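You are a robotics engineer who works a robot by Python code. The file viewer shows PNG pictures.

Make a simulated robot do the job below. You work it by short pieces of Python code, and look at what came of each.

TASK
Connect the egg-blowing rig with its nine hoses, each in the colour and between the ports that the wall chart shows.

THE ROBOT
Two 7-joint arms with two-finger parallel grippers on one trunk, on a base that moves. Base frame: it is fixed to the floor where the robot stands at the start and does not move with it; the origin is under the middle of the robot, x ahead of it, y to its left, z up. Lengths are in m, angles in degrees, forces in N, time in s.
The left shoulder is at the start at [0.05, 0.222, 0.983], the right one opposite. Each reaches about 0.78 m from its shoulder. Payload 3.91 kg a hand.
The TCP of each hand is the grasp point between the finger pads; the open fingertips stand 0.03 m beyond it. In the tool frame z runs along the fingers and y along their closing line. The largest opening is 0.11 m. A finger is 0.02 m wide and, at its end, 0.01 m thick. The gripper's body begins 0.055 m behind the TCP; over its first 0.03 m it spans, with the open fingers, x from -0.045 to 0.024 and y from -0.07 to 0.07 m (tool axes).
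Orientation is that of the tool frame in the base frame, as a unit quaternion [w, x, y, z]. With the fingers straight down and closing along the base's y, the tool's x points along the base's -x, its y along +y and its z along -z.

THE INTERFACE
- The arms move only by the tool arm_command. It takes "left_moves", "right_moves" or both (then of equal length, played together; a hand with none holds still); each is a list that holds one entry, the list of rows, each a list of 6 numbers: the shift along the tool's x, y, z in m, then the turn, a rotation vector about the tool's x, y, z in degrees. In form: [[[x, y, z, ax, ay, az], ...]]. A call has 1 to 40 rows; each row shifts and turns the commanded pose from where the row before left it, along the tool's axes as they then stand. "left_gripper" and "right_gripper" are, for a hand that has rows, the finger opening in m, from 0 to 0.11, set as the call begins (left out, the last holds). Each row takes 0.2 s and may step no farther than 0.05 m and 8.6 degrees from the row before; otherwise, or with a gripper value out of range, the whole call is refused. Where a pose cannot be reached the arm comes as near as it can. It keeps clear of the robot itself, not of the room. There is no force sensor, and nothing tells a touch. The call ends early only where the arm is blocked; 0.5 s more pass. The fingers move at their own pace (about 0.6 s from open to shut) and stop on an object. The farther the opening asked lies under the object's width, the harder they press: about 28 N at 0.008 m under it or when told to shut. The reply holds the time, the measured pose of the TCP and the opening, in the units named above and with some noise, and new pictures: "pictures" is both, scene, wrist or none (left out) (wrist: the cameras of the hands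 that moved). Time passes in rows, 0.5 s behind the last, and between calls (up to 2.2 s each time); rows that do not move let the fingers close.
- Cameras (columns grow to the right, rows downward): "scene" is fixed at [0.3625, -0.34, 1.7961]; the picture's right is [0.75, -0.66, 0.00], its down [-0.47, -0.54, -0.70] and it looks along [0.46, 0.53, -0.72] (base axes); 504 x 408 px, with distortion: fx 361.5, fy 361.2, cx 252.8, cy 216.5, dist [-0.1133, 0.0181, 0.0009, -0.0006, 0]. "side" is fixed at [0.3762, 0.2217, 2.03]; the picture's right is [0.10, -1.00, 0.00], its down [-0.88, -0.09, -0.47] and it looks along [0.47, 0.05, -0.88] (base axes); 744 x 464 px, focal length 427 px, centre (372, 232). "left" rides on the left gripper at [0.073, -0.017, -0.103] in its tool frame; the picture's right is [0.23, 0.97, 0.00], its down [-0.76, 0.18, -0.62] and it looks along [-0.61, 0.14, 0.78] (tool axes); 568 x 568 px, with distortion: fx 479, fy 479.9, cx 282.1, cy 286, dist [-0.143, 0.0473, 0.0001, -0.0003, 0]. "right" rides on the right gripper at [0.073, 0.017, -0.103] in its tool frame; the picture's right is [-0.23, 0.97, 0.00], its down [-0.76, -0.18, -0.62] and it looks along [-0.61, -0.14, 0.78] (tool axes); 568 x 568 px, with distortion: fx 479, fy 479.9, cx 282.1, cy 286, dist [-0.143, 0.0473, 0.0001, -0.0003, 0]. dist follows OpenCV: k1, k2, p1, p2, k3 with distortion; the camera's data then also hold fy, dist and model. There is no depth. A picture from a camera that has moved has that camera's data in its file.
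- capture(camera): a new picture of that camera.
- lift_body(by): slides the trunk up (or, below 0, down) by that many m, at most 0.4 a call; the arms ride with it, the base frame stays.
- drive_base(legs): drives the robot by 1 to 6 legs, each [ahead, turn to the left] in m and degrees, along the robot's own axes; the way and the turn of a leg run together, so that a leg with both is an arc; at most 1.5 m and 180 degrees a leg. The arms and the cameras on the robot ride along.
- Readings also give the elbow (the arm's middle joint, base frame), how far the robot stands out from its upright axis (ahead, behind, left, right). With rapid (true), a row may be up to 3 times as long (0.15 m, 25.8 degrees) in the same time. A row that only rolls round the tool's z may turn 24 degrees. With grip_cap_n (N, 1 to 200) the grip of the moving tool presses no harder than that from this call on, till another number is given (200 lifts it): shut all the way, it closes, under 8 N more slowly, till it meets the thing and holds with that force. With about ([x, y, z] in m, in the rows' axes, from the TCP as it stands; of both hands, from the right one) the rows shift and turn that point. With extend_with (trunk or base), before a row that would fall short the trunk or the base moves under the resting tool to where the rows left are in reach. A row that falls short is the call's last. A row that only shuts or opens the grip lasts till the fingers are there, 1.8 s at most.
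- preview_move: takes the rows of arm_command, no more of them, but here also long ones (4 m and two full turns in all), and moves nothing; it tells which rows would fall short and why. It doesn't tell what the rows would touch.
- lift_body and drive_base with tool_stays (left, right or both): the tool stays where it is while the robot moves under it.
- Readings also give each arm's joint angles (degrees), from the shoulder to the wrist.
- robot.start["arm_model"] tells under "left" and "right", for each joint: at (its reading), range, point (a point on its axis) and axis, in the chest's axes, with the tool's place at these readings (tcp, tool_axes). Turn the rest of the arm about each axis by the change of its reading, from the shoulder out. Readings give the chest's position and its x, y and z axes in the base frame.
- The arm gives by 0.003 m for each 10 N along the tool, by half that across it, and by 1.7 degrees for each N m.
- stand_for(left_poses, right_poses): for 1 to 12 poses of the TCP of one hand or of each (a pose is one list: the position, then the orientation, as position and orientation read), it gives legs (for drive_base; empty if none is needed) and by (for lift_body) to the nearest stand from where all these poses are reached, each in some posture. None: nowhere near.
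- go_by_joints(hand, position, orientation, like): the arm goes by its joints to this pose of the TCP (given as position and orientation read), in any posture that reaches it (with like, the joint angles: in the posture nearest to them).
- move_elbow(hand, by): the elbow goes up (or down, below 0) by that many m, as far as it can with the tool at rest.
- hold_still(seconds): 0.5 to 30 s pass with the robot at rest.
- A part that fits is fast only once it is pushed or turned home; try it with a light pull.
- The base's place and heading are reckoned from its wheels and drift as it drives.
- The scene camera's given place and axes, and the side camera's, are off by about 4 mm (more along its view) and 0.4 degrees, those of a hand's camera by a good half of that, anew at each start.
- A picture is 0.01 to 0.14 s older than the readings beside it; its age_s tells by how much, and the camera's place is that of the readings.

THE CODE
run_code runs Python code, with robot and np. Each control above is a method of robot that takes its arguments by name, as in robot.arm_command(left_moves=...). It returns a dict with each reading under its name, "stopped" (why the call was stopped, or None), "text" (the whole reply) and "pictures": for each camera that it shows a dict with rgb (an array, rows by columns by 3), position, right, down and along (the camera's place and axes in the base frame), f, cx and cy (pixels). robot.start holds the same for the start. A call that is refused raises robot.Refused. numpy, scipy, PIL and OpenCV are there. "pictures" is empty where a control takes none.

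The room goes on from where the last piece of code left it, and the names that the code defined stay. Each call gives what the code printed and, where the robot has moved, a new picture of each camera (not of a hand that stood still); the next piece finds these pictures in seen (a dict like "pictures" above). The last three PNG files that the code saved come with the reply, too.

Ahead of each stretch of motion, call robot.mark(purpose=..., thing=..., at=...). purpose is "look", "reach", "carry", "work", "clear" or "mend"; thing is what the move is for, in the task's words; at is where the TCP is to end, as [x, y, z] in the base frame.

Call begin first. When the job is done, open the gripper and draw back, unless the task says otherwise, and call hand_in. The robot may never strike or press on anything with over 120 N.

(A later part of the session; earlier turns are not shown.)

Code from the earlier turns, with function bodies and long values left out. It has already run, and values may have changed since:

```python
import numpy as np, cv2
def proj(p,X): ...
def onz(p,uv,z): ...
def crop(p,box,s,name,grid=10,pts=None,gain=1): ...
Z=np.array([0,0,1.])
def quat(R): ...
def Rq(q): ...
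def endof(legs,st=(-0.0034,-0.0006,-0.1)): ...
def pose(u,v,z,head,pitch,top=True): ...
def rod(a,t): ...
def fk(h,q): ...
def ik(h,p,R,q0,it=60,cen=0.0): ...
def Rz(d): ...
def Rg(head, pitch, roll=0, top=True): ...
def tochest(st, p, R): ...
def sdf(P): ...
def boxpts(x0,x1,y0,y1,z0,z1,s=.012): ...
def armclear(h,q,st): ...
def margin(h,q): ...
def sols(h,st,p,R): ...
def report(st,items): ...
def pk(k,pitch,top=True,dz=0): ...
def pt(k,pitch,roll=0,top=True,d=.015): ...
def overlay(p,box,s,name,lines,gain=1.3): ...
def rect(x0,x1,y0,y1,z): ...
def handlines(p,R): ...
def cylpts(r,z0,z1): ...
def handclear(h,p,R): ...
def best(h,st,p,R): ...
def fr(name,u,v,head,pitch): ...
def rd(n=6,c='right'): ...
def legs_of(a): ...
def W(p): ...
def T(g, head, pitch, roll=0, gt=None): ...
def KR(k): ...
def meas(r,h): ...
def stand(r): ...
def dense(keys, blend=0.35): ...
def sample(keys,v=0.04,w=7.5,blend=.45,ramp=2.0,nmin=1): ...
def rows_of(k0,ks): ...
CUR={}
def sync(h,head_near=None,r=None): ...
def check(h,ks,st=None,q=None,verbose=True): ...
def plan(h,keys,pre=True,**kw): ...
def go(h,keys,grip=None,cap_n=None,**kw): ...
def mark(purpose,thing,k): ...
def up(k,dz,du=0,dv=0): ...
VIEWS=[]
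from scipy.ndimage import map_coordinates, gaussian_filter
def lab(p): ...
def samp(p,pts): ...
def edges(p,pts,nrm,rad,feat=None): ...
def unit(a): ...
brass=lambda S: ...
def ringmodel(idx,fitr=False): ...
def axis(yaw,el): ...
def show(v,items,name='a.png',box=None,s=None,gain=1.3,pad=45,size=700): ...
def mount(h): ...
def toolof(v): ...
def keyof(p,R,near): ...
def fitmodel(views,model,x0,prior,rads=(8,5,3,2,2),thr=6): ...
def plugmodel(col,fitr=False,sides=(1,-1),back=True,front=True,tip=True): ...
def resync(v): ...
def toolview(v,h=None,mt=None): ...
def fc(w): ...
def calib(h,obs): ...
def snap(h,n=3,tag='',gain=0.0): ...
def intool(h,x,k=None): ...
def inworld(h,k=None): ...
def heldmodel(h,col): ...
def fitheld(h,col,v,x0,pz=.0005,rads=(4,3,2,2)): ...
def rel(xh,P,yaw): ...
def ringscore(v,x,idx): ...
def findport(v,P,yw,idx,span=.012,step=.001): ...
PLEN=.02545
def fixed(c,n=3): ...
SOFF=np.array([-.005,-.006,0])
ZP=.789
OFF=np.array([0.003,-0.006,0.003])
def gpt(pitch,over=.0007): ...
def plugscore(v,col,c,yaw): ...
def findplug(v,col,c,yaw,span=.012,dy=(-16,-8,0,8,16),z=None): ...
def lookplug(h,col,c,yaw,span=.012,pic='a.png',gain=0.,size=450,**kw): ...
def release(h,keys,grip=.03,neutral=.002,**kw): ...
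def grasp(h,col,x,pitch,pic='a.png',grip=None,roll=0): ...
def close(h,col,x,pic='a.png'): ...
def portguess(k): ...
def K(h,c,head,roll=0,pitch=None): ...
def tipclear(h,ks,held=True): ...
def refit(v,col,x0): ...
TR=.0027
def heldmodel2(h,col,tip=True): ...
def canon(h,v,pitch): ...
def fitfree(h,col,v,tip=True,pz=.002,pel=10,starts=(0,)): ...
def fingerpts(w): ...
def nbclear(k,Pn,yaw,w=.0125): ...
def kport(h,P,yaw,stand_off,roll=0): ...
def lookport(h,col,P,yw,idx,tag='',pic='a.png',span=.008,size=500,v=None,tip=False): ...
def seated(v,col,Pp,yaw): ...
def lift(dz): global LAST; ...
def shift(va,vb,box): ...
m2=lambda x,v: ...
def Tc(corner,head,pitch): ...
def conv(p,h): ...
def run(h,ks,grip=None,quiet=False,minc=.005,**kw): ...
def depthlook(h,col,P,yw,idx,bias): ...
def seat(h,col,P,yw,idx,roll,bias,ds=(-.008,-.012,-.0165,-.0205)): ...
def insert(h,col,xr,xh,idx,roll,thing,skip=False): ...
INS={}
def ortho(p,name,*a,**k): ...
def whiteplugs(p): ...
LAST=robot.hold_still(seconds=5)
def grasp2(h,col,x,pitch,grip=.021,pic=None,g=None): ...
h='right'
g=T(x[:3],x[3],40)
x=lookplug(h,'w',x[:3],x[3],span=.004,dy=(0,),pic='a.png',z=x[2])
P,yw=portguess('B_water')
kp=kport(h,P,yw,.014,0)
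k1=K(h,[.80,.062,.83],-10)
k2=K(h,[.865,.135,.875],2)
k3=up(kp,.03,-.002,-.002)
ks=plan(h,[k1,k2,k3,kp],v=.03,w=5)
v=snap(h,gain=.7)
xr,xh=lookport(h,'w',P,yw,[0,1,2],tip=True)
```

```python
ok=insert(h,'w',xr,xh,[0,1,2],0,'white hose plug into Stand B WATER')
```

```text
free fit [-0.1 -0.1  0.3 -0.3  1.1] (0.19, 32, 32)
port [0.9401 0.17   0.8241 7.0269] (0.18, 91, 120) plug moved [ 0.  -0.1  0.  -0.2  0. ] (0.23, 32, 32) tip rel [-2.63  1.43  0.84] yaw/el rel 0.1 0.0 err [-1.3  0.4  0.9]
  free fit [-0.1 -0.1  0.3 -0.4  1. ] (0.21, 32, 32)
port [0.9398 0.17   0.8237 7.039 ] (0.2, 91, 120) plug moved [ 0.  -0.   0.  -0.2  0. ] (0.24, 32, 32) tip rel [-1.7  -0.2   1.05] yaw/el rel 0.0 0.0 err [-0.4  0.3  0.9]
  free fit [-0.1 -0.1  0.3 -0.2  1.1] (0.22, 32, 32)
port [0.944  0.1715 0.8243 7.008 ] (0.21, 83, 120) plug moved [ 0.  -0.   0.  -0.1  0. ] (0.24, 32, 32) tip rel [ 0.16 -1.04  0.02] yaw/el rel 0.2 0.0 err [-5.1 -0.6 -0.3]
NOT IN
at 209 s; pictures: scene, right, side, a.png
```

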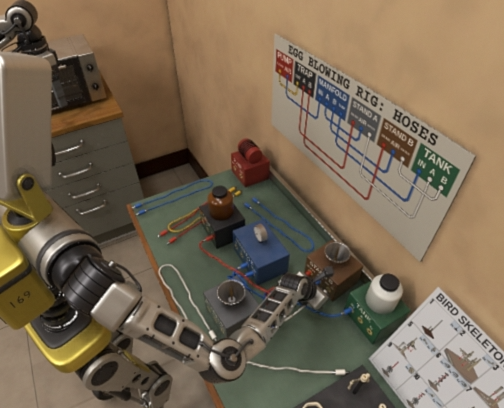

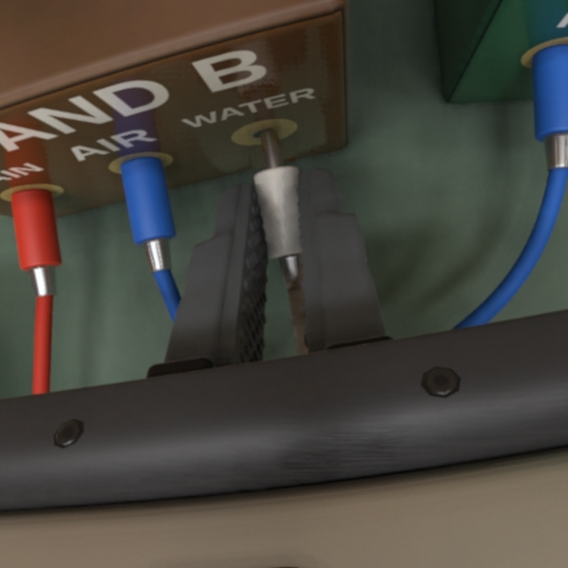

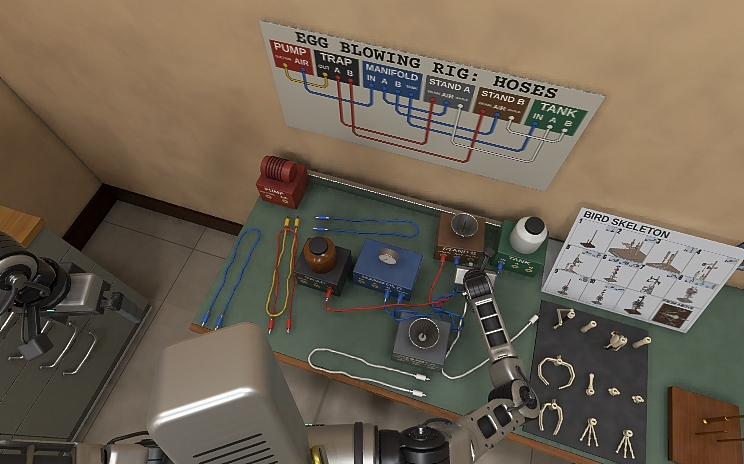

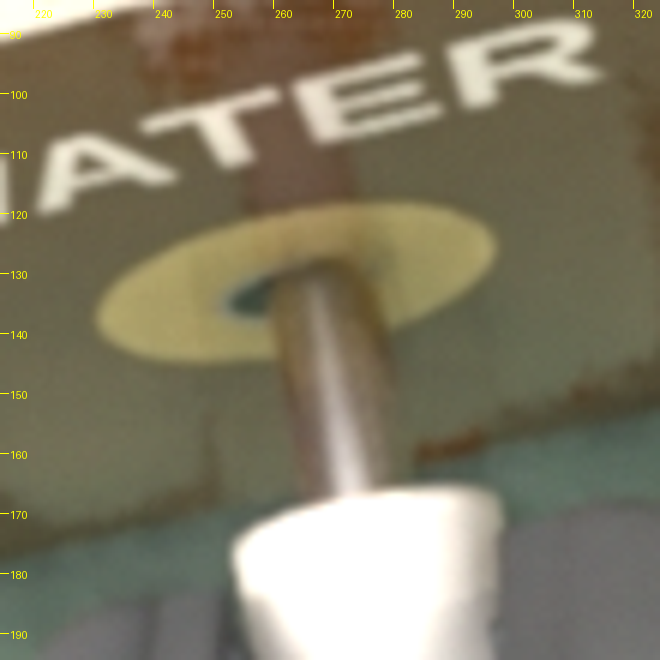

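```python
def reenter(h,col,idx,roll,ds=0.,dzz=0.):
    P,yw=INS['P'].copy(),INS['yw']; n=axis(yw,0); s=np.cross(Z,n)
    P2=P+s*ds+Z*dzz
    run(h,[kport(h,(P+P2)/2,yw,.0005,roll),kport(h,P2,yw,.001,roll),kport(h,P2,yw,-.001,roll),kport(h,P2,yw,-.0045,roll)],quiet=True)
    xr,xh=lookport(h,col,P2,yw,idx,pic=None,span=.005); r=rel(xh,xr[:3],xr[3]); INS.update(P=P2,r=r,xr=xr,xh=xh)
    if r[0]<1.5:
        crop(VIEWS[-1],(215,85,325,195),6,'a.png',gain=2); print('NOT IN'); return False
    return seat(h,col,P2,yw,idx,roll,r)
ok=reenter(h,'w',[0,1,2],0,ds=.0012,dzz=.0003)
```

```text
free fit [-0.2 -0.1  0.7 -0.7  0.7] (0.21, 32, 32)
port [0.9407 0.1705 0.8256 7.1319] (0.22, 83, 120) plug moved [-0.  -0.   0.1 -0.6 -0. ] (0.22, 32, 32) tip rel [ 3.6   0.5  -0.94] yaw/el rel -0.4 -0.0 err [-1.4 -0.3 -0.9]
depth 13.53 (coarse 13.4) [ 0.73 -1.04] (0.33, 69, 120) slip -0.2 lag 6.8 err [-7.2 -0.2 -1. ]
depth 13.37 (coarse 13.2) [ 0.68 -1.03] (0.29, 73, 120) slip -0.2 lag -2.0 err [ 1.1  0.8 -1.5]
HOLDS 13.53 13.37
at 212 s; pictures: scene, right, side, a.png
```

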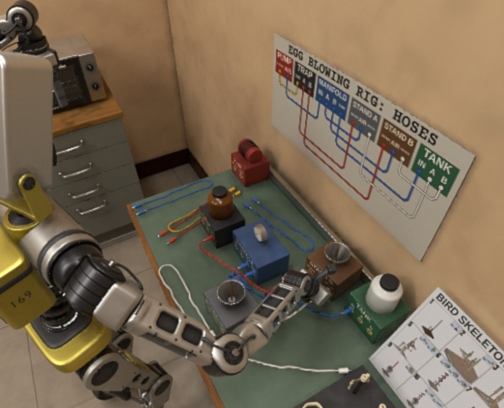

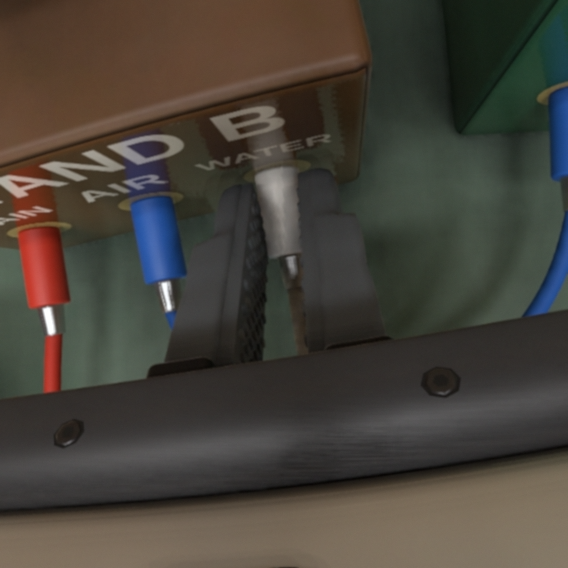

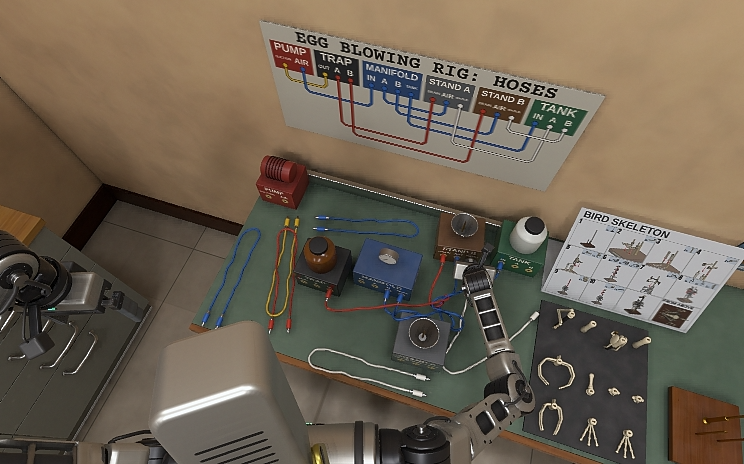

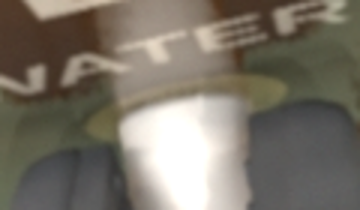

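```python
DONE=['B_air','M_B','K_in','M_tank','B_drain','T_B','B_water']
ps=fixed('side'); ortho(ps,'a.png',u0=.48,u1=1.05,v0=-.25,v1=.35,s=1700,z=.789)
pc=fixed('scene'); ortho(pc,'b.png',u0=.48,u1=1.05,v0=-.25,v1=.35,s=1700,z=.789)
```

```text
at 212 s; pictures: a.png, b.png
```

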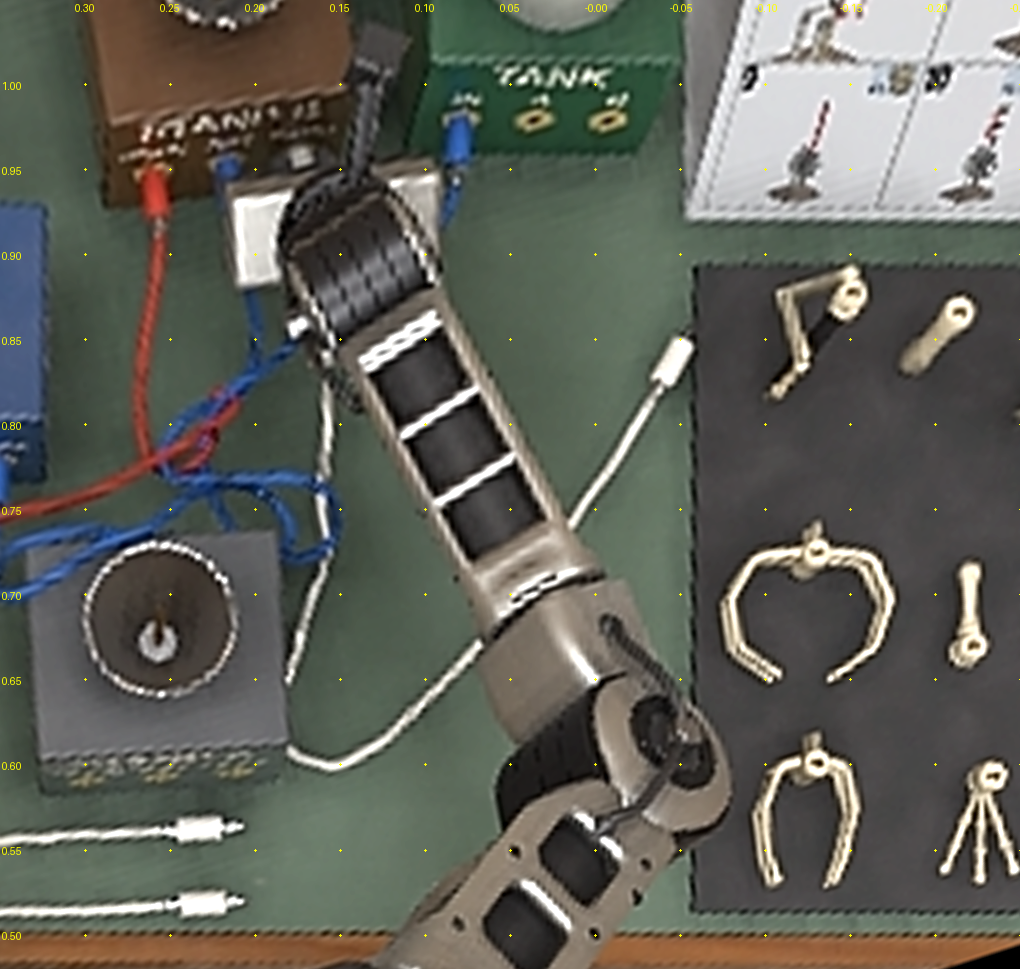

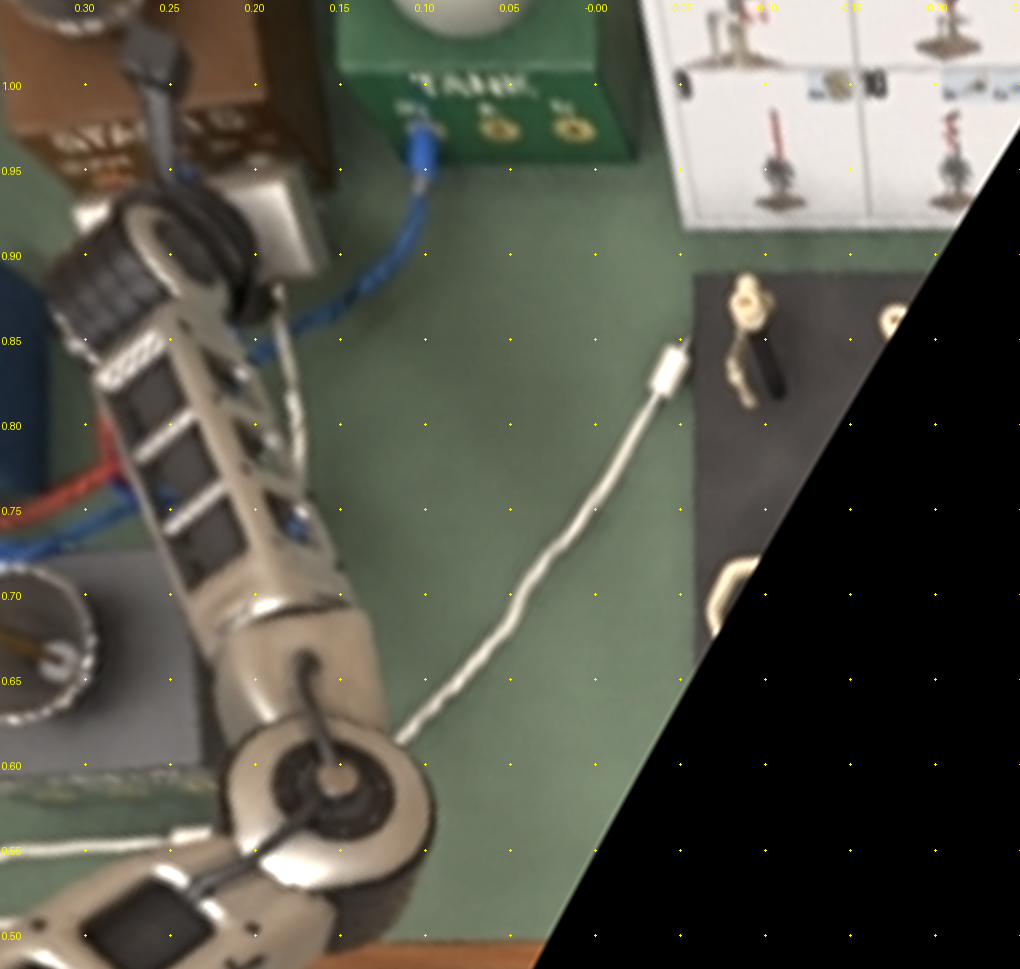

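```python
c=np.array([.836,-.045,ZP])+SOFF; hd=-32
st=stand(LAST)
for pit in (33,36,40,44):
    g=T(c,hd,pit); print(pit,best(h,st,g[:3],KR(g)),handclear(h,g[:3]-OFF,KR(g)))
g=T(c,hd,38); pre=up(g,.035,-.004,.003)
k1=np.r_[.86,.12,.915,0,40,0]; k2=np.r_[.825,.01,.89,-22,39,0]
ks=release(h,[k1,k2,pre],v=.035,w=6); tipclear(h,ks[4:],False)
print(robot.preview_move(right_moves=[rows_of(CUR[h],np.vstack([ks,sample([pre,g],v=.015)]))])['text'])
```

```text
33 (np.float64(32.71372593676355), array([  57.7449,   74.3947, -101.5471,   70.9423, -131.2863,   31.9873,   84.337 ])) (np.float64(0.005346768201320462), 'bones:body')
36 (np.float64(23.992822273174), array([  56.0819,   74.6649, -100.843 ,   72.6985, -140.0072,   32.3313,   92.5366])) (np.float64(0.0074801911719168945), 'bones:body')
40 (np.float64(12.994997417849646), array([  53.2194,   74.7436,  -99.2105,   74.5419, -151.005 ,   33.6937,  102.5881])) (np.float64(0.010240956040266203), 'bones:body')
44 (np.float64(3.0945554632642143), array([  50.3051,   74.4833,  -97.6417,   75.8325, -160.9054,   35.8272,  111.5162])) (np.float64(0.01289364856619446), 'bones:body')
rows 13 hand (np.float64(0.012), 'bones:body', 12) arm 0.081 margin 19 bad [] q [  11.   76.  -40.   81. -145.   44.   80.]
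fingers/plug (0.02, 'bones', 8)
every row is in reach
at 212 s; pictures: scene, side
```

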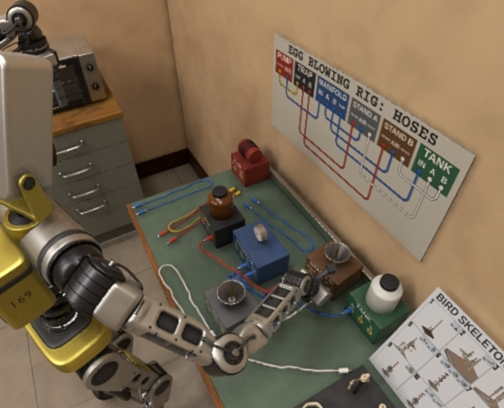

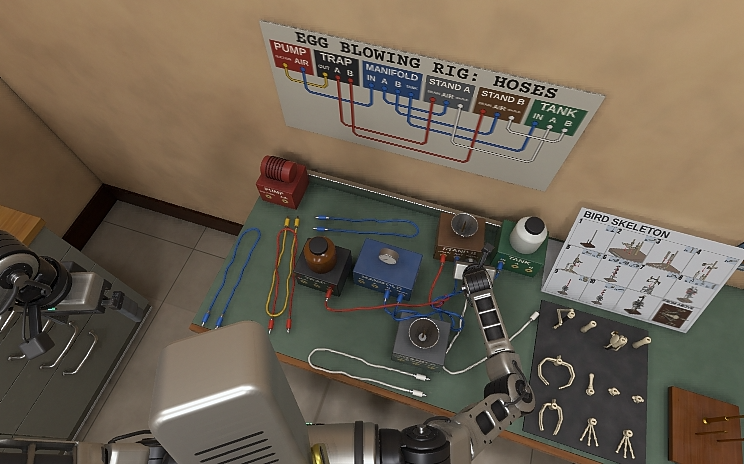

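```python
P,yw=portguess('K_B')
for ro in (0,-10,-20,-25):
    k=kport(h,P,yw,-.0137,ro); print(ro,handclear(h,k[:3]-OFF,KR(k)),best(h,st,k[:3],KR(k))[0], nbclear(k,portguess('K_A')[0],yw))
mark('reach','other plug of the white hose',g)
r=run(h,ks,grip=.026)
x=lookplug(h,'w',c,hd,gain=.7)
```

```text
0 (np.float64(0.013515320344162446), 'sheet:body') 44.11533823207574 0.012811578900164423
-10 (np.float64(0.020112868139425068), 'sheet:body') 42.98862159427391 0.010914081036827592
-20 (np.float64(0.03376728530860642), 'Kcyl:cam') 27.069333654155827 0.008931734347822209
-25 (np.float64(0.03365837516744801), 'Kcyl:cam') 20.724395790626033 0.007523051746719305
t=215.1 err mm [1.6 1.3 0.1] deg [-0.39  0.17  0.42] w=0.0262 q=[-1.2, 68.5, -18.1, 80.9, -148.2, 48.7, 69.6] zc=1.2216 stop=None
plug [  0.8313  -0.0502   0.7892 -29.3186] r 6.96 (0.07, 52, 52) above corner -26.8 err [ 1.9  1.1 -0.   0.3  0.1 -0.4]
at 215 s; pictures: scene, right, side, a.png
```

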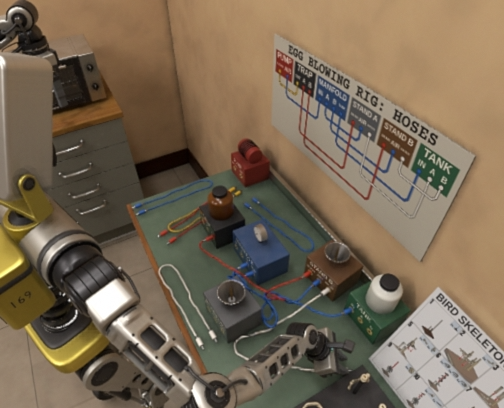

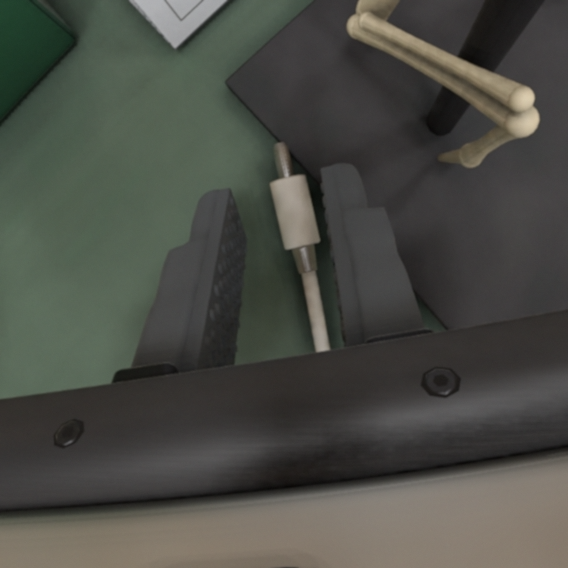

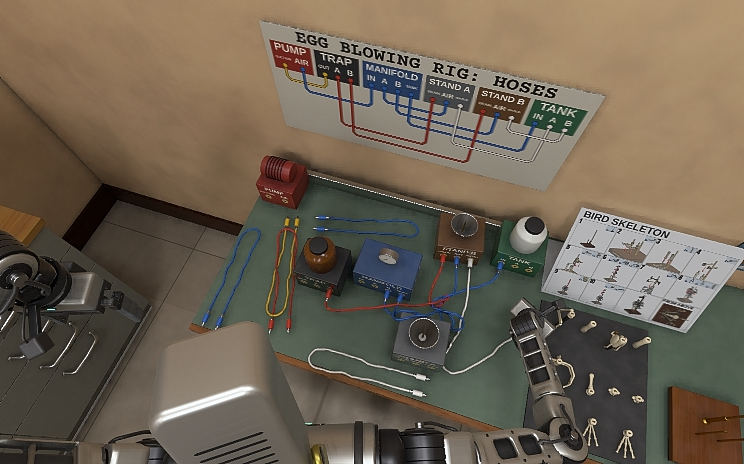

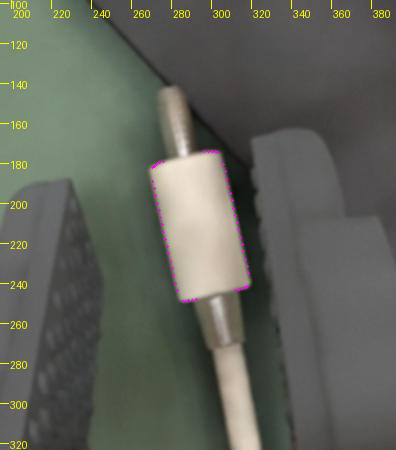

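```python
v=VIEWS[-1]
for px in [(227,83),(262,122),(310,175),(430,311),(445,328)]:
    print(px,[np.round(onz(v,np.array(px,float),z_),4) for z_ in (.7825,.7855)])
g=T(x[:3],x[3],38)
for w in (.018,.02,.022):
    Q=np.array([[-.01,sg*y,.03] for sg in (1,-1) for y in (w/2,w/2+.01)])@KR(g).T+g[:3]; print(w,np.round(Q,4))
crop(v,(200,40,340,200),6,'a.png',gain=2)
```

```text
(227, 83) [array([ 0.8911, -0.0658,  0.7825]), array([ 0.8896, -0.0655,  0.7855])]
(262, 122) [array([ 0.8685, -0.0651,  0.7825]), array([ 0.8674, -0.0649,  0.7855])]
(310, 175) [array([ 0.8393, -0.0646,  0.7825]), array([ 0.8386, -0.0643,  0.7855])]
(430, 311) [array([ 0.7688, -0.0633,  0.7825]), array([ 0.7693, -0.0631,  0.7855])]
(445, 328) [array([ 0.76  , -0.0633,  0.7825]), array([ 0.7607, -0.063 ,  0.7855])]
0.018 [[ 0.8219 -0.0552  0.7812]
 [ 0.817  -0.0639  0.7812]
 [ 0.8307 -0.0395  0.7812]
 [ 0.8356 -0.0308  0.7812]]
0.02 [[ 0.8214 -0.0561  0.7812]
 [ 0.8165 -0.0648  0.7812]
 [ 0.8312 -0.0387  0.7812]
 [ 0.8361 -0.0299  0.7812]]
0.022 [[ 0.8209 -0.057   0.7812]
 [ 0.816  -0.0657  0.7812]
 [ 0.8317 -0.0378  0.7812]
 [ 0.8366 -0.0291  0.7812]]
at 215 s; pictures: a.png
```

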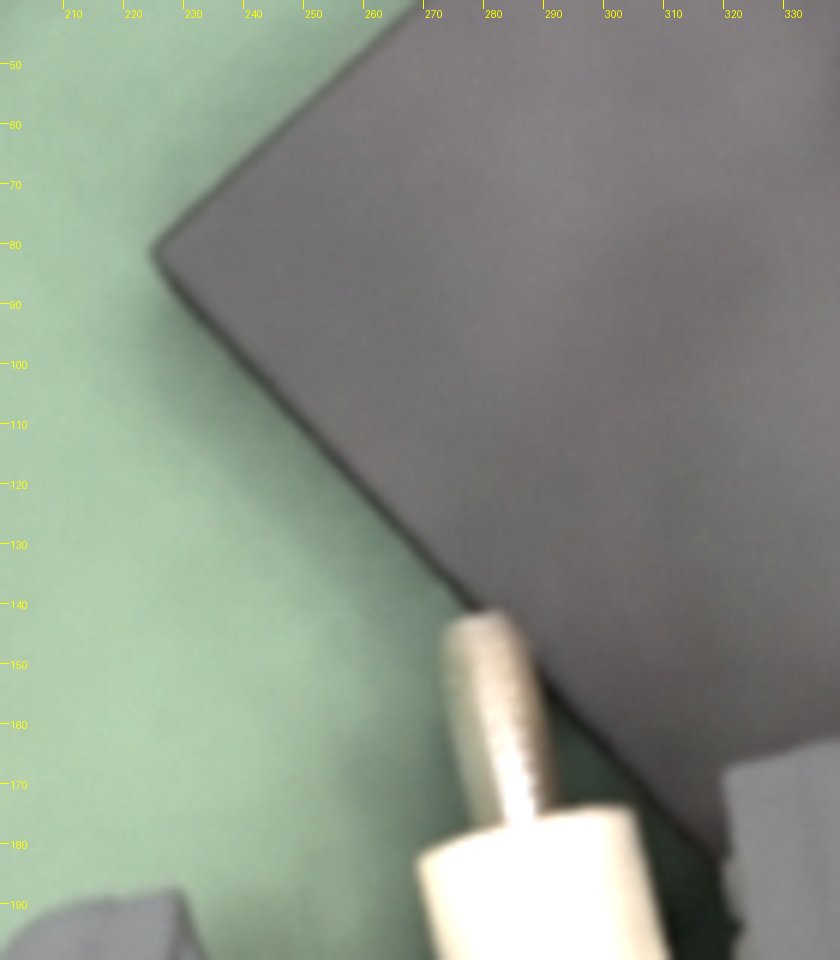

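```python
s_=np.cross(Z,axis(x[3],0))
g=T(x[:3],x[3],38)
g1=g.copy(); g1[:3]+=s_*.0022+Z*.009
g15=g.copy(); g15[:3]+=s_*.0065+Z*.006
g2=g.copy(); g2[:3]+=s_*.0085+Z*.0012
ks=np.vstack([sample([CUR[h],up(g1,.008),g1],v=.012,w=4,blend=.3,ramp=1),g15,g2])
check(h,ks); t=robot.preview_move(right_moves=[rows_of(CUR[h],ks)])['text']; print(t); assert t.startswith('every')
r=run(h,ks,grip=.021)
x=lookplug(h,'w',x[:3]+s_*.005,x[3],span=.006,dy=(-8,0,8),z=x[2])
```

```text
rows 6 hand (np.float64(0.009), 'bones:body', 2) arm 0.075 margin 16 bad [] q [   8.   67.  -32.   74. -148.   41.   71.]
every row is in reach
t=216.7 err mm [-0.7  0.3  1.2] deg [-0.1  -0.2  -0.27] w=0.0211 q=[2.4, 63.2, -20.6, 74.4, -150.4, 44.2, 65.3] zc=1.2215 stop=None
plug [  0.8374  -0.0484   0.7868 -32.1122] r 6.88 (0.09, 38, 52) above corner 4.5 err [-0.8  0.   1.  -0.2  0.2  0. ]
at 217 s; pictures: scene, right, side, a.png
```

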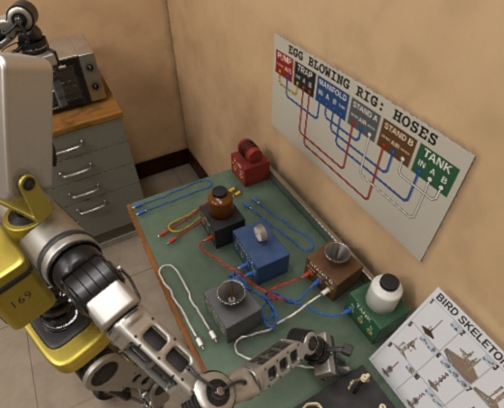

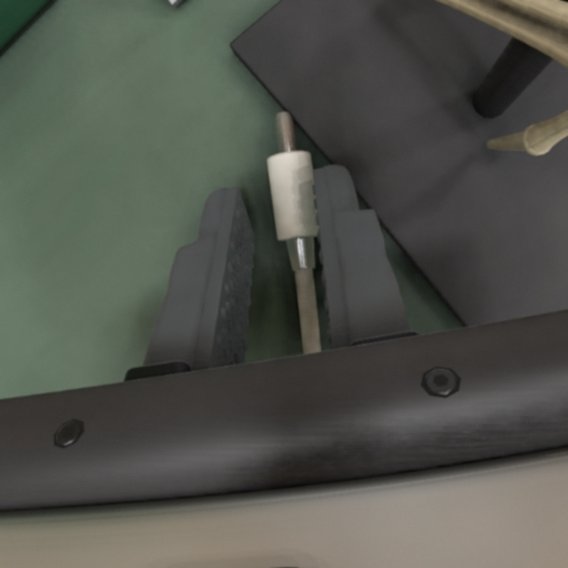

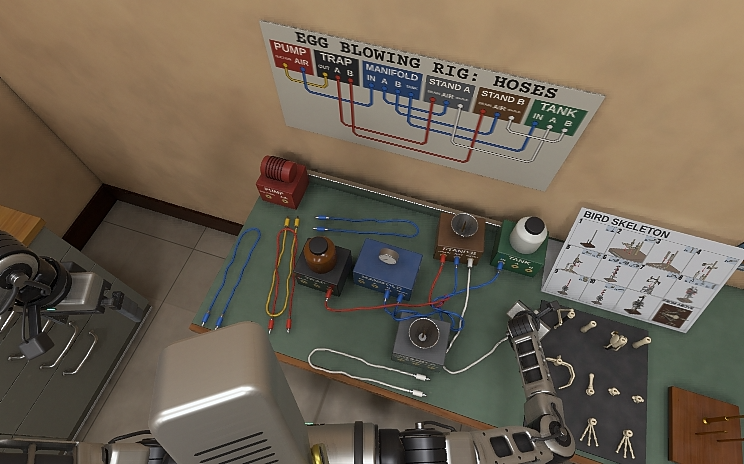

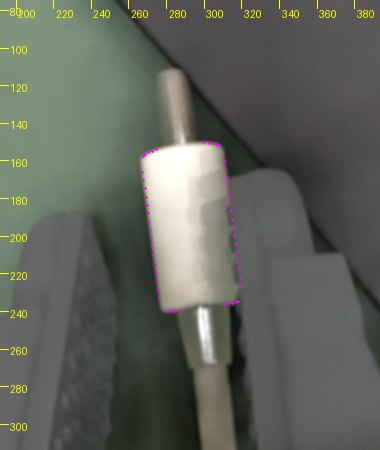

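```python
k=CUR[h].copy(); k[:3]+=axis(-27,0)*.004-Z*.0013
r=run(h,[k])
v=snap(h); xh,e,m=fitheld(h,'w',v,np.r_[x[:4],0],.002,rads=(9,6,3,2)); hc=xh[2]-(CUR[h][:3]+KR(CUR[h])@[-.01,0,.03])[2]; print('plug',xh,e,'above corner %.1f'%(hc*1e3),v['err'],intool(h,xh))
if hc>.0045 and v['err'][2]<.0025: close(h,'w',xh,'a.png')
```

```text
t=217.2 err mm [-0.3  0.4 -0.1] deg [-0.01 -0.1  -0.15] w=0.021 q=[4.1, 62.2, -21.1, 72.4, -150.0, 43.7, 63.7] zc=1.2216 stop=None
plug [  0.8378  -0.0483   0.7883 -31.8187  -0.0074] (0.08, 32, 32) above corner 7.3 [ 0.0004  0.0003  0.0007 -0.1678  0.1254  0.0526] (array([-0.0004,  0.0038,  0.0283]), array([0.7872, 0.0436, 0.6152]))
t=217.8 err mm [-0.2  0.2  0.1] deg [-0.01 -0.1  -0.15] w=0.012 q=[4.1, 62.3, -21.1, 72.4, -149.9, 43.7, 63.6] zc=1.2216 stop=None
held (array([0.001 , 0.0001, 0.0293]), array([ 0.788 , -0.0201,  0.6154])) (0.2, 32, 32) [ 1.4 -1.   0.   1.2  0. ]
at 218 s; pictures: scene, right, side, a.png
```

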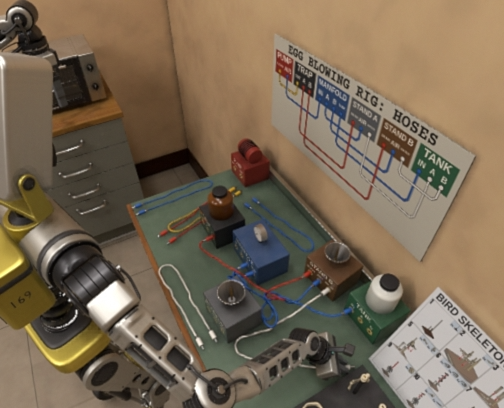

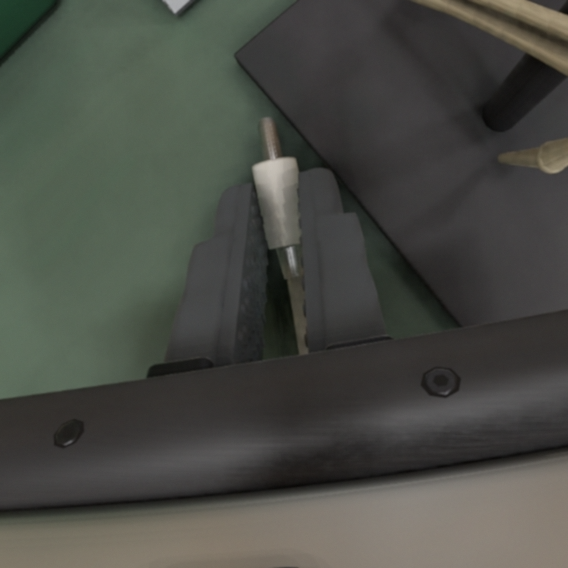

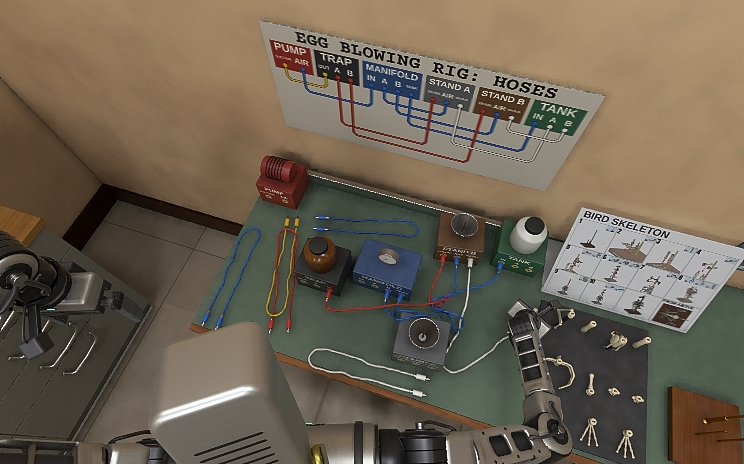

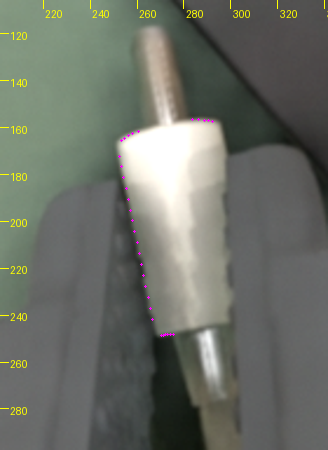

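```python
P,yw=portguess('K_B'); ro=-15; kp=kport(h,P,yw,.014,ro); print(kp)
x0=inworld(h)
k1=K(h,x0[:3]+[-.002,.015,.02],CUR[h][3]+2,-2); k2=K(h,[.862,.004,.835],-12,-12); 
ks=plan(h,[k1,k2,kp],v=.022,w=4.5); tipclear(h,ks)
print([ (round(handclear(h,k[:3]-OFF,KR(k))[0],3)) for k in ks])
```

```text
[  0.896    0.0008   0.8451  -1.8916  38.2953 -15.    ]
rows 10 hand (np.float64(0.017), 'bones:body', 0) arm 0.077 margin 15 bad [] q [  32.   64.  -51.   63. -140.   37.   33.]
preview: every row is in reach
fingers/plug (0.011, 'mat', 0)
[np.float64(0.017), np.float64(0.027), np.float64(0.036), np.float64(0.044), np.float64(0.052), np.float64(0.059), np.float64(0.061), np.float64(0.055), np.float64(0.05), np.float64(0.047)]
at 218 s; pictures: scene, side
```

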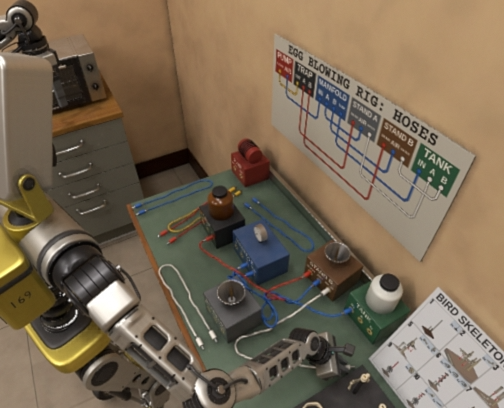

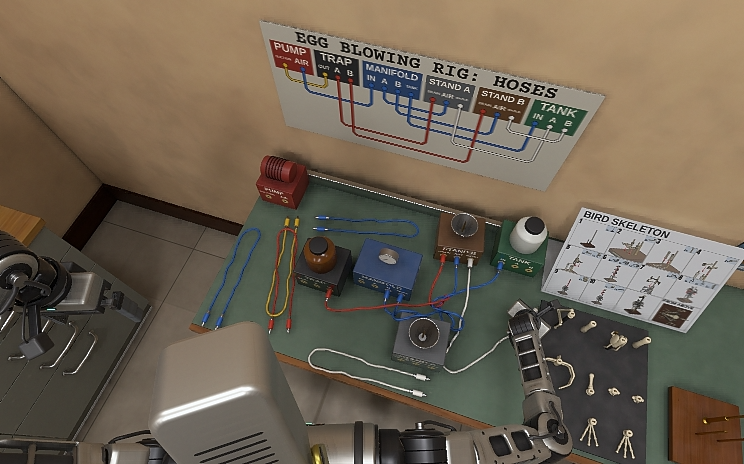

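```python
mark('carry','white hose plug to tank B',kp)
r=run(h,ks)
v=snap(h,gain=.7); print(v['err'])
xr,xh=lookport(h,'w',P,yw,[0,1,2],tip=True)
```

```text
t=220.3 err mm [-2.   0.   0.8] deg [ 0.27 -0.09 -0.24] w=0.0119 q=[23.0, 58.9, -31.6, 63.8, -144.8, 41.6, 25.7] zc=1.2215 stop=None
[-0.0011 -0.0002  0.001  -0.3133  0.1263  0.219 ]
  free fit [-0.  -0.4  1.1 -1.8 10. ] (0.25, 39, 41)
port [ 0.9561 -0.0057  0.8242 -0.5764] (0.05, 92, 120) plug moved [-0.  -0.2 -0.1 -0.7  0.1] (0.25, 33, 41) tip rel [-15.73  -1.25   0.2 ] yaw/el rel -1.0 0.3 err [-0.3 -0.1  0.3]
at 220 s; pictures: scene, right, side, a.png
```

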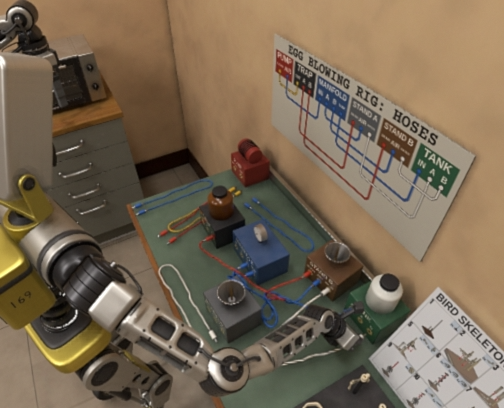

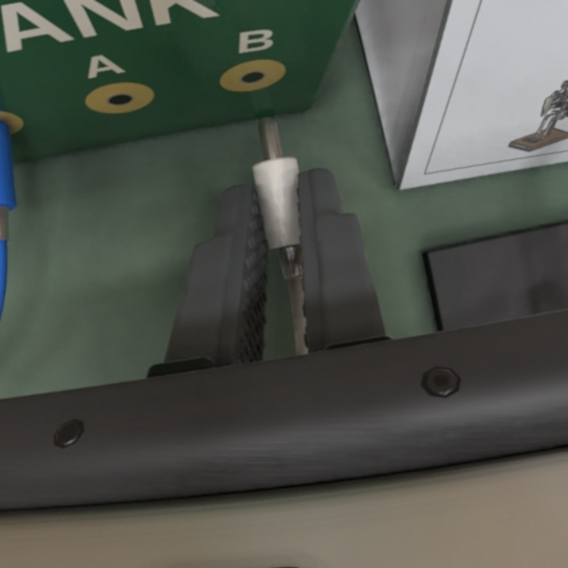

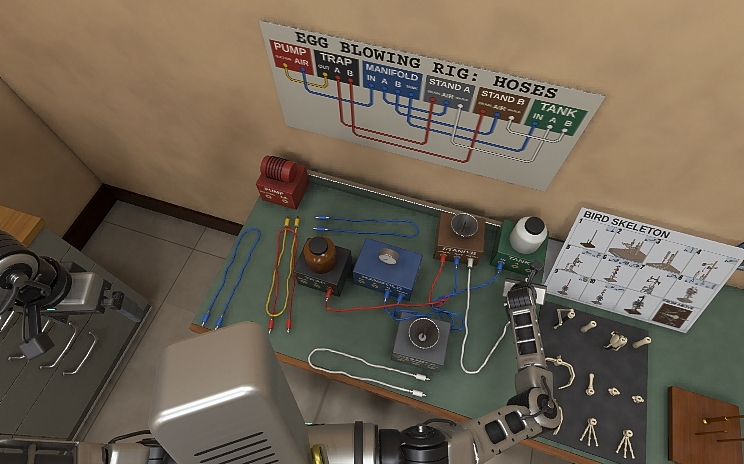

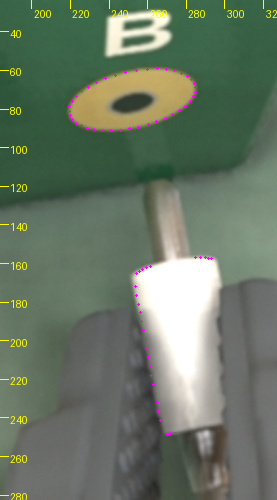

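```python
def tipoff(v,xh,pic=None):
    a=axis(xh[3],xh[4]); res=[];pts=[]
    for d in np.linspace(.005,.0105,6):
        C=xh[:3]+a*(PLEN/2+d); e=unit(v['position']-C); s=unit(np.cross(e,a)); t=np.arange(-.0055,.0055,.00005)
        S=samp(v,proj(v,C+np.outer(t,s))); f=gaussian_filter(S[:,0]-S[:,1]*1.0,4); g=np.gradient(f)
        L=gaussian_filter(S.mean(1),3); gl=np.abs(np.gradient(L))
        m1=(t>-.0042)&(t<-.0012); m2=(t>.0012)&(t<.0042)
        i=np.argmax(np.where(m1,g,-9)); j=np.argmax(np.where(m2,-g,-9)); res.append([(t[i]+t[j])/2,(t[j]-t[i])/2]); pts+= [C+s*t[i],C+s*t[j]]
    res=np.array(res)*1e3
    if pic: show(v,[np.array(pts)],pic,size=400,gain=1.8,pad=20)
    return np.round(np.median(res,0),2),np.round(res[:,0].std(),2)
print(TR,tipoff(VIEWS[-1],xh,'a.png'))
```

```text
0.0027 (array([-0.15,  2.82]), np.float64(0.08))
at 220 s; pictures: a.png
```

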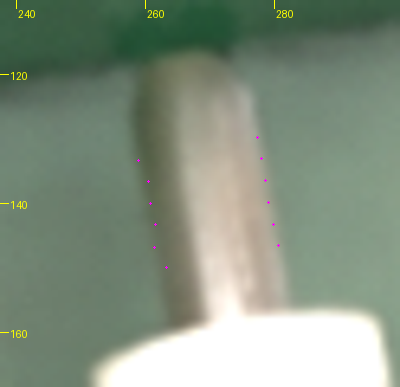

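```python
ok=insert(h,'w',xr,xh,[0,1,2],ro,'white hose plug into tank B')
```

```text
free fit [ 0.1  0.  -0.2  0.4  0.4] (0.17, 32, 32)
port [ 0.9562 -0.0058  0.8235 -0.8726] (0.11, 90, 120) plug moved [ 0.  -0.  -0.1  0.4  0. ] (0.25, 32, 32) tip rel [-2.11  0.43  1.13] yaw/el rel 0.7 -0.1 err [-1.5  1.   0. ]
  free fit [ 0.  -0.   0.4  0.6  1. ] (0.2, 32, 32)
port [ 0.958  -0.0054  0.8246 -0.9197] (0.14, 88, 120) plug moved [0.1 0.  0.  0.7 0. ] (0.21, 32, 32) tip rel [ 2.84  0.18 -0.53] yaw/el rel 1.1 -0.2 err [-1.8 -0.2 -0.6]
depth 13.07 (coarse 13.0) [ 0.03 -0.18] (0.34, 73, 120) slip -0.2 lag 7.2 err [-7.2  1.   0.6]
depth 13.32 (coarse 13.4) [ 0.07 -0.22] (0.55, 70, 120) slip -0.3 lag 9.4 err [-9.3  0.2  0.7]
depth 13.28 (coarse 13.4) [ 0.21 -0.06] (0.29, 81, 120) slip -0.3 lag -2.1 err [ 1.7 -0.  -0.2]
HOLDS 13.32 13.28
at 225 s; pictures: scene, right, side, a.png
```

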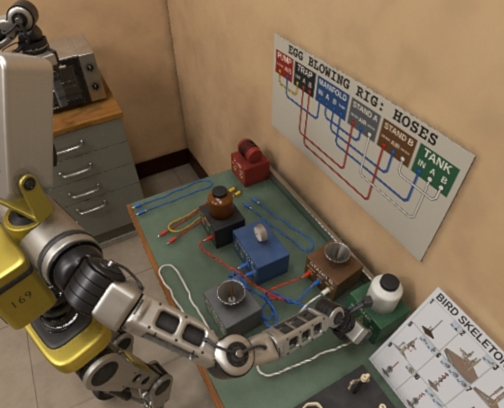

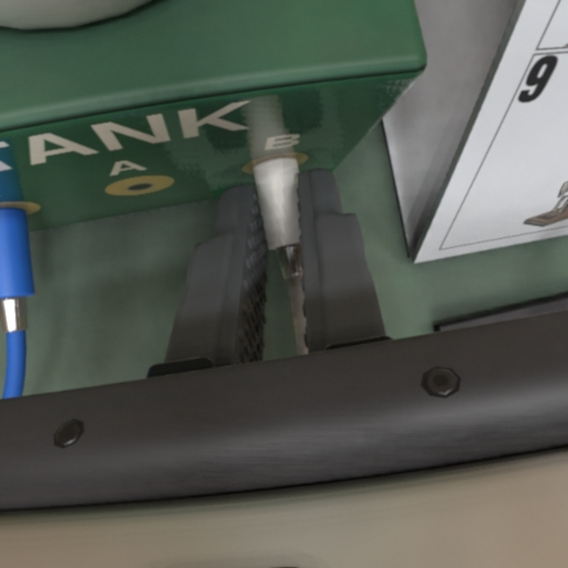

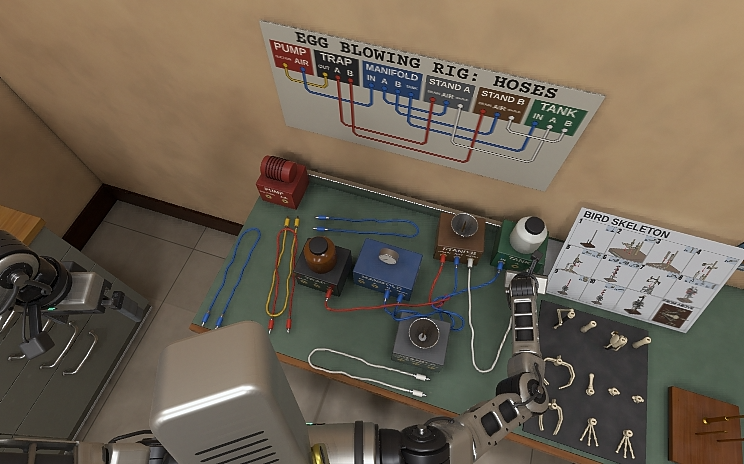

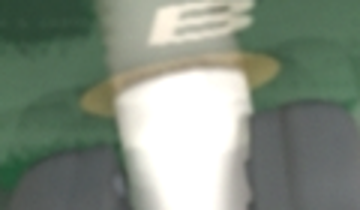

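```python
DONE.append('K_B')
st=stand(LAST); print(st)
for hh in ('left','right'): print(hh,[ (j['range']) for j in robot.start['arm_model'][hh]['joints']] if 'joints' in robot.start['arm_model'][hh] else robot.start['arm_model'][hh].keys())
def pick(c,hd,pit): return T(np.r_[c[0],c[1],ZP]+SOFF,hd,pit)
def portk(k,pit,ro=0,d=0.): 
    P,yw=portguess(k); return T(P-axis(yw,0)*(d+PLEN/2),yw,pit,ro)
for pit in (25,33,40,48):
    for nm,k in [('wF2',pick((.518,.231),-85,pit)),('K_A',portk('K_A',pit)),('A_water',portk('A_water',pit,0,.028))]:
        print(pit,nm,[(hh,round(float(best(hh,st,k[:3],KR(k))[0]))) for hh in ('left','right')],handclear('right',k[:3]-OFF,KR(k)))
```

```text
(np.float64(0.22909118983408974), np.float64(0.410117393852542), np.float64(19.313439637964937), np.float64(1.2209))
left dict_keys(['at', 'range', 'point', 'axis', 'slides', 'tcp', 'tool_axes'])
right dict_keys(['at', 'range', 'point', 'axis', 'slides', 'tcp', 'tool_axes'])
25 wF2 [('left', 4), ('right', 12)] (np.float64(0.019873051240932353), 'A:body')
25 K_A [('left', -9), ('right', 34)] (np.float64(-0.003808450701345077), 'Kcyl:cam')
25 A_water [('left', -9), ('right', -9)] (np.float64(0.05685567817653047), 'A:body')
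33 wF2 [('left', 9), ('right', 15)] (np.float64(0.020125839920049134), 'A:body')
33 K_A [('left', -9), ('right', 46)] (np.float64(0.017351336745868064), 'Kcyl:cam')
33 A_water [('left', -9), ('right', -9)] (np.float64(0.06431164252849075), 'A:body')
40 wF2 [('left', 13), ('right', 16)] (np.float64(0.020335373861470697), 'A:body')
40 K_A [('left', -9), ('right', 52)] (np.float64(0.03592074665078746), 'Kcyl:cam')
40 A_water [('left', -9), ('right', -9)] (np.float64(0.07034535892652244), 'A:body')
48 wF2 [('left', 16), ('right', 15)] (np.float64(0.02055733213298653), 'A:body')
48 K_A [('left', -9), ('right', 35)] (np.float64(0.04623272030291349), 'sheet:body')
48 A_water [('left', -9), ('right', 1)] (np.float64(0.07036715091849416), 'table:body')
at 225 s; pictures: none, as the robot has not moved
```

```python
print(robot.start['arm_model']['right']['range'], LAST['right_joint angles'])
for pit in (33,40):
    g=pick((.518,.231),-85,pit); print(pit,[ (np.round(q),round(margin(h,q)),round(armclear(h,q,st),3)) for q in sols(h,st,g[:3],KR(g))])
pit=36; g=pick((.518,.231),-85,pit); pre=up(g,.04)
for k1,k2,k3 in [(np.r_[.86,.02,.90,-5,38,-5],np.r_[.68,.07,.93,-35,34,0],np.r_[.52,.15,.92,-70,34,0]),
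                 (np.r_[.86,.02,.90,-5,30,-5],np.r_[.68,.07,.93,-35,12,0],np.r_[.52,.15,.92,-75,20,0])]:
    ks=release(h,[k1,k2,k3,pre],v=.04,w=7); tipclear(h,ks[4:],False)
    print(robot.preview_move(right_moves=[rows_of(CUR[h],np.vstack([ks,sample([pre,g],v=.015)]))])['text'])
```

```text
[[-66.0, 170.0], [-23.0, 147.0], [-147.0, 147.0], [2.0, 144.0], [-164.0, 164.0], [-115.0, 115.0], [-172.0, 172.0]] [31.7, 54.0, -33.6, 52.9, -142.1, 40.3, 15.8]
33 [(array([ -24.,  -12.,   -7.,  122.,  -47., -105.,  -83.]), 10, np.float64(0.067)), (array([-25., -15.,  -6., 122., 131., 103.,  95.]), 8, np.float64(0.068))]
40 [(array([ -23.,  -13.,  -10.,  117.,  -56., -105.,  -81.]), 10, np.float64(0.063)), (array([-24., -15.,  -9., 117., 123., 103.,  98.]), 8, np.float64(0.063))]
rows 19 hand (np.float64(0.021), 'A:body', 18) arm 0.064 margin 1 bad [13, 14, 15, 16, 17, 18] q [  24.   53.  -70.  127. -144.  114.  171.]
fingers/plug (0.049, 'A', 10)
right hand would fall short: row 14, 15, 19 (row 14: joint 4 at its end (1 is at the shoulder); short by 0.016 m and 3.0 degrees; another posture of the arm reaches the last pose; with extend_with the robot looks for a place from which the rows are in reach)
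rows 21 hand (np.float64(0.021), 'A:body', 20) arm 0.064 margin 1 bad [15, 16, 17, 18, 19, 20] q [  24.   53.  -70.  127. -144.  114.  171.]
fingers/plug (0.046, 'A', 11)
right hand would fall short: row 16, 17, 21 (row 16: joint 4 at its end (1 is at the shoulder); short by 0.006 m and 1.0 degrees; another posture of the arm reaches the last pose; with extend_with the robot looks for a place from which the rows are in reach)
at 225 s; pictures: scene, side
```

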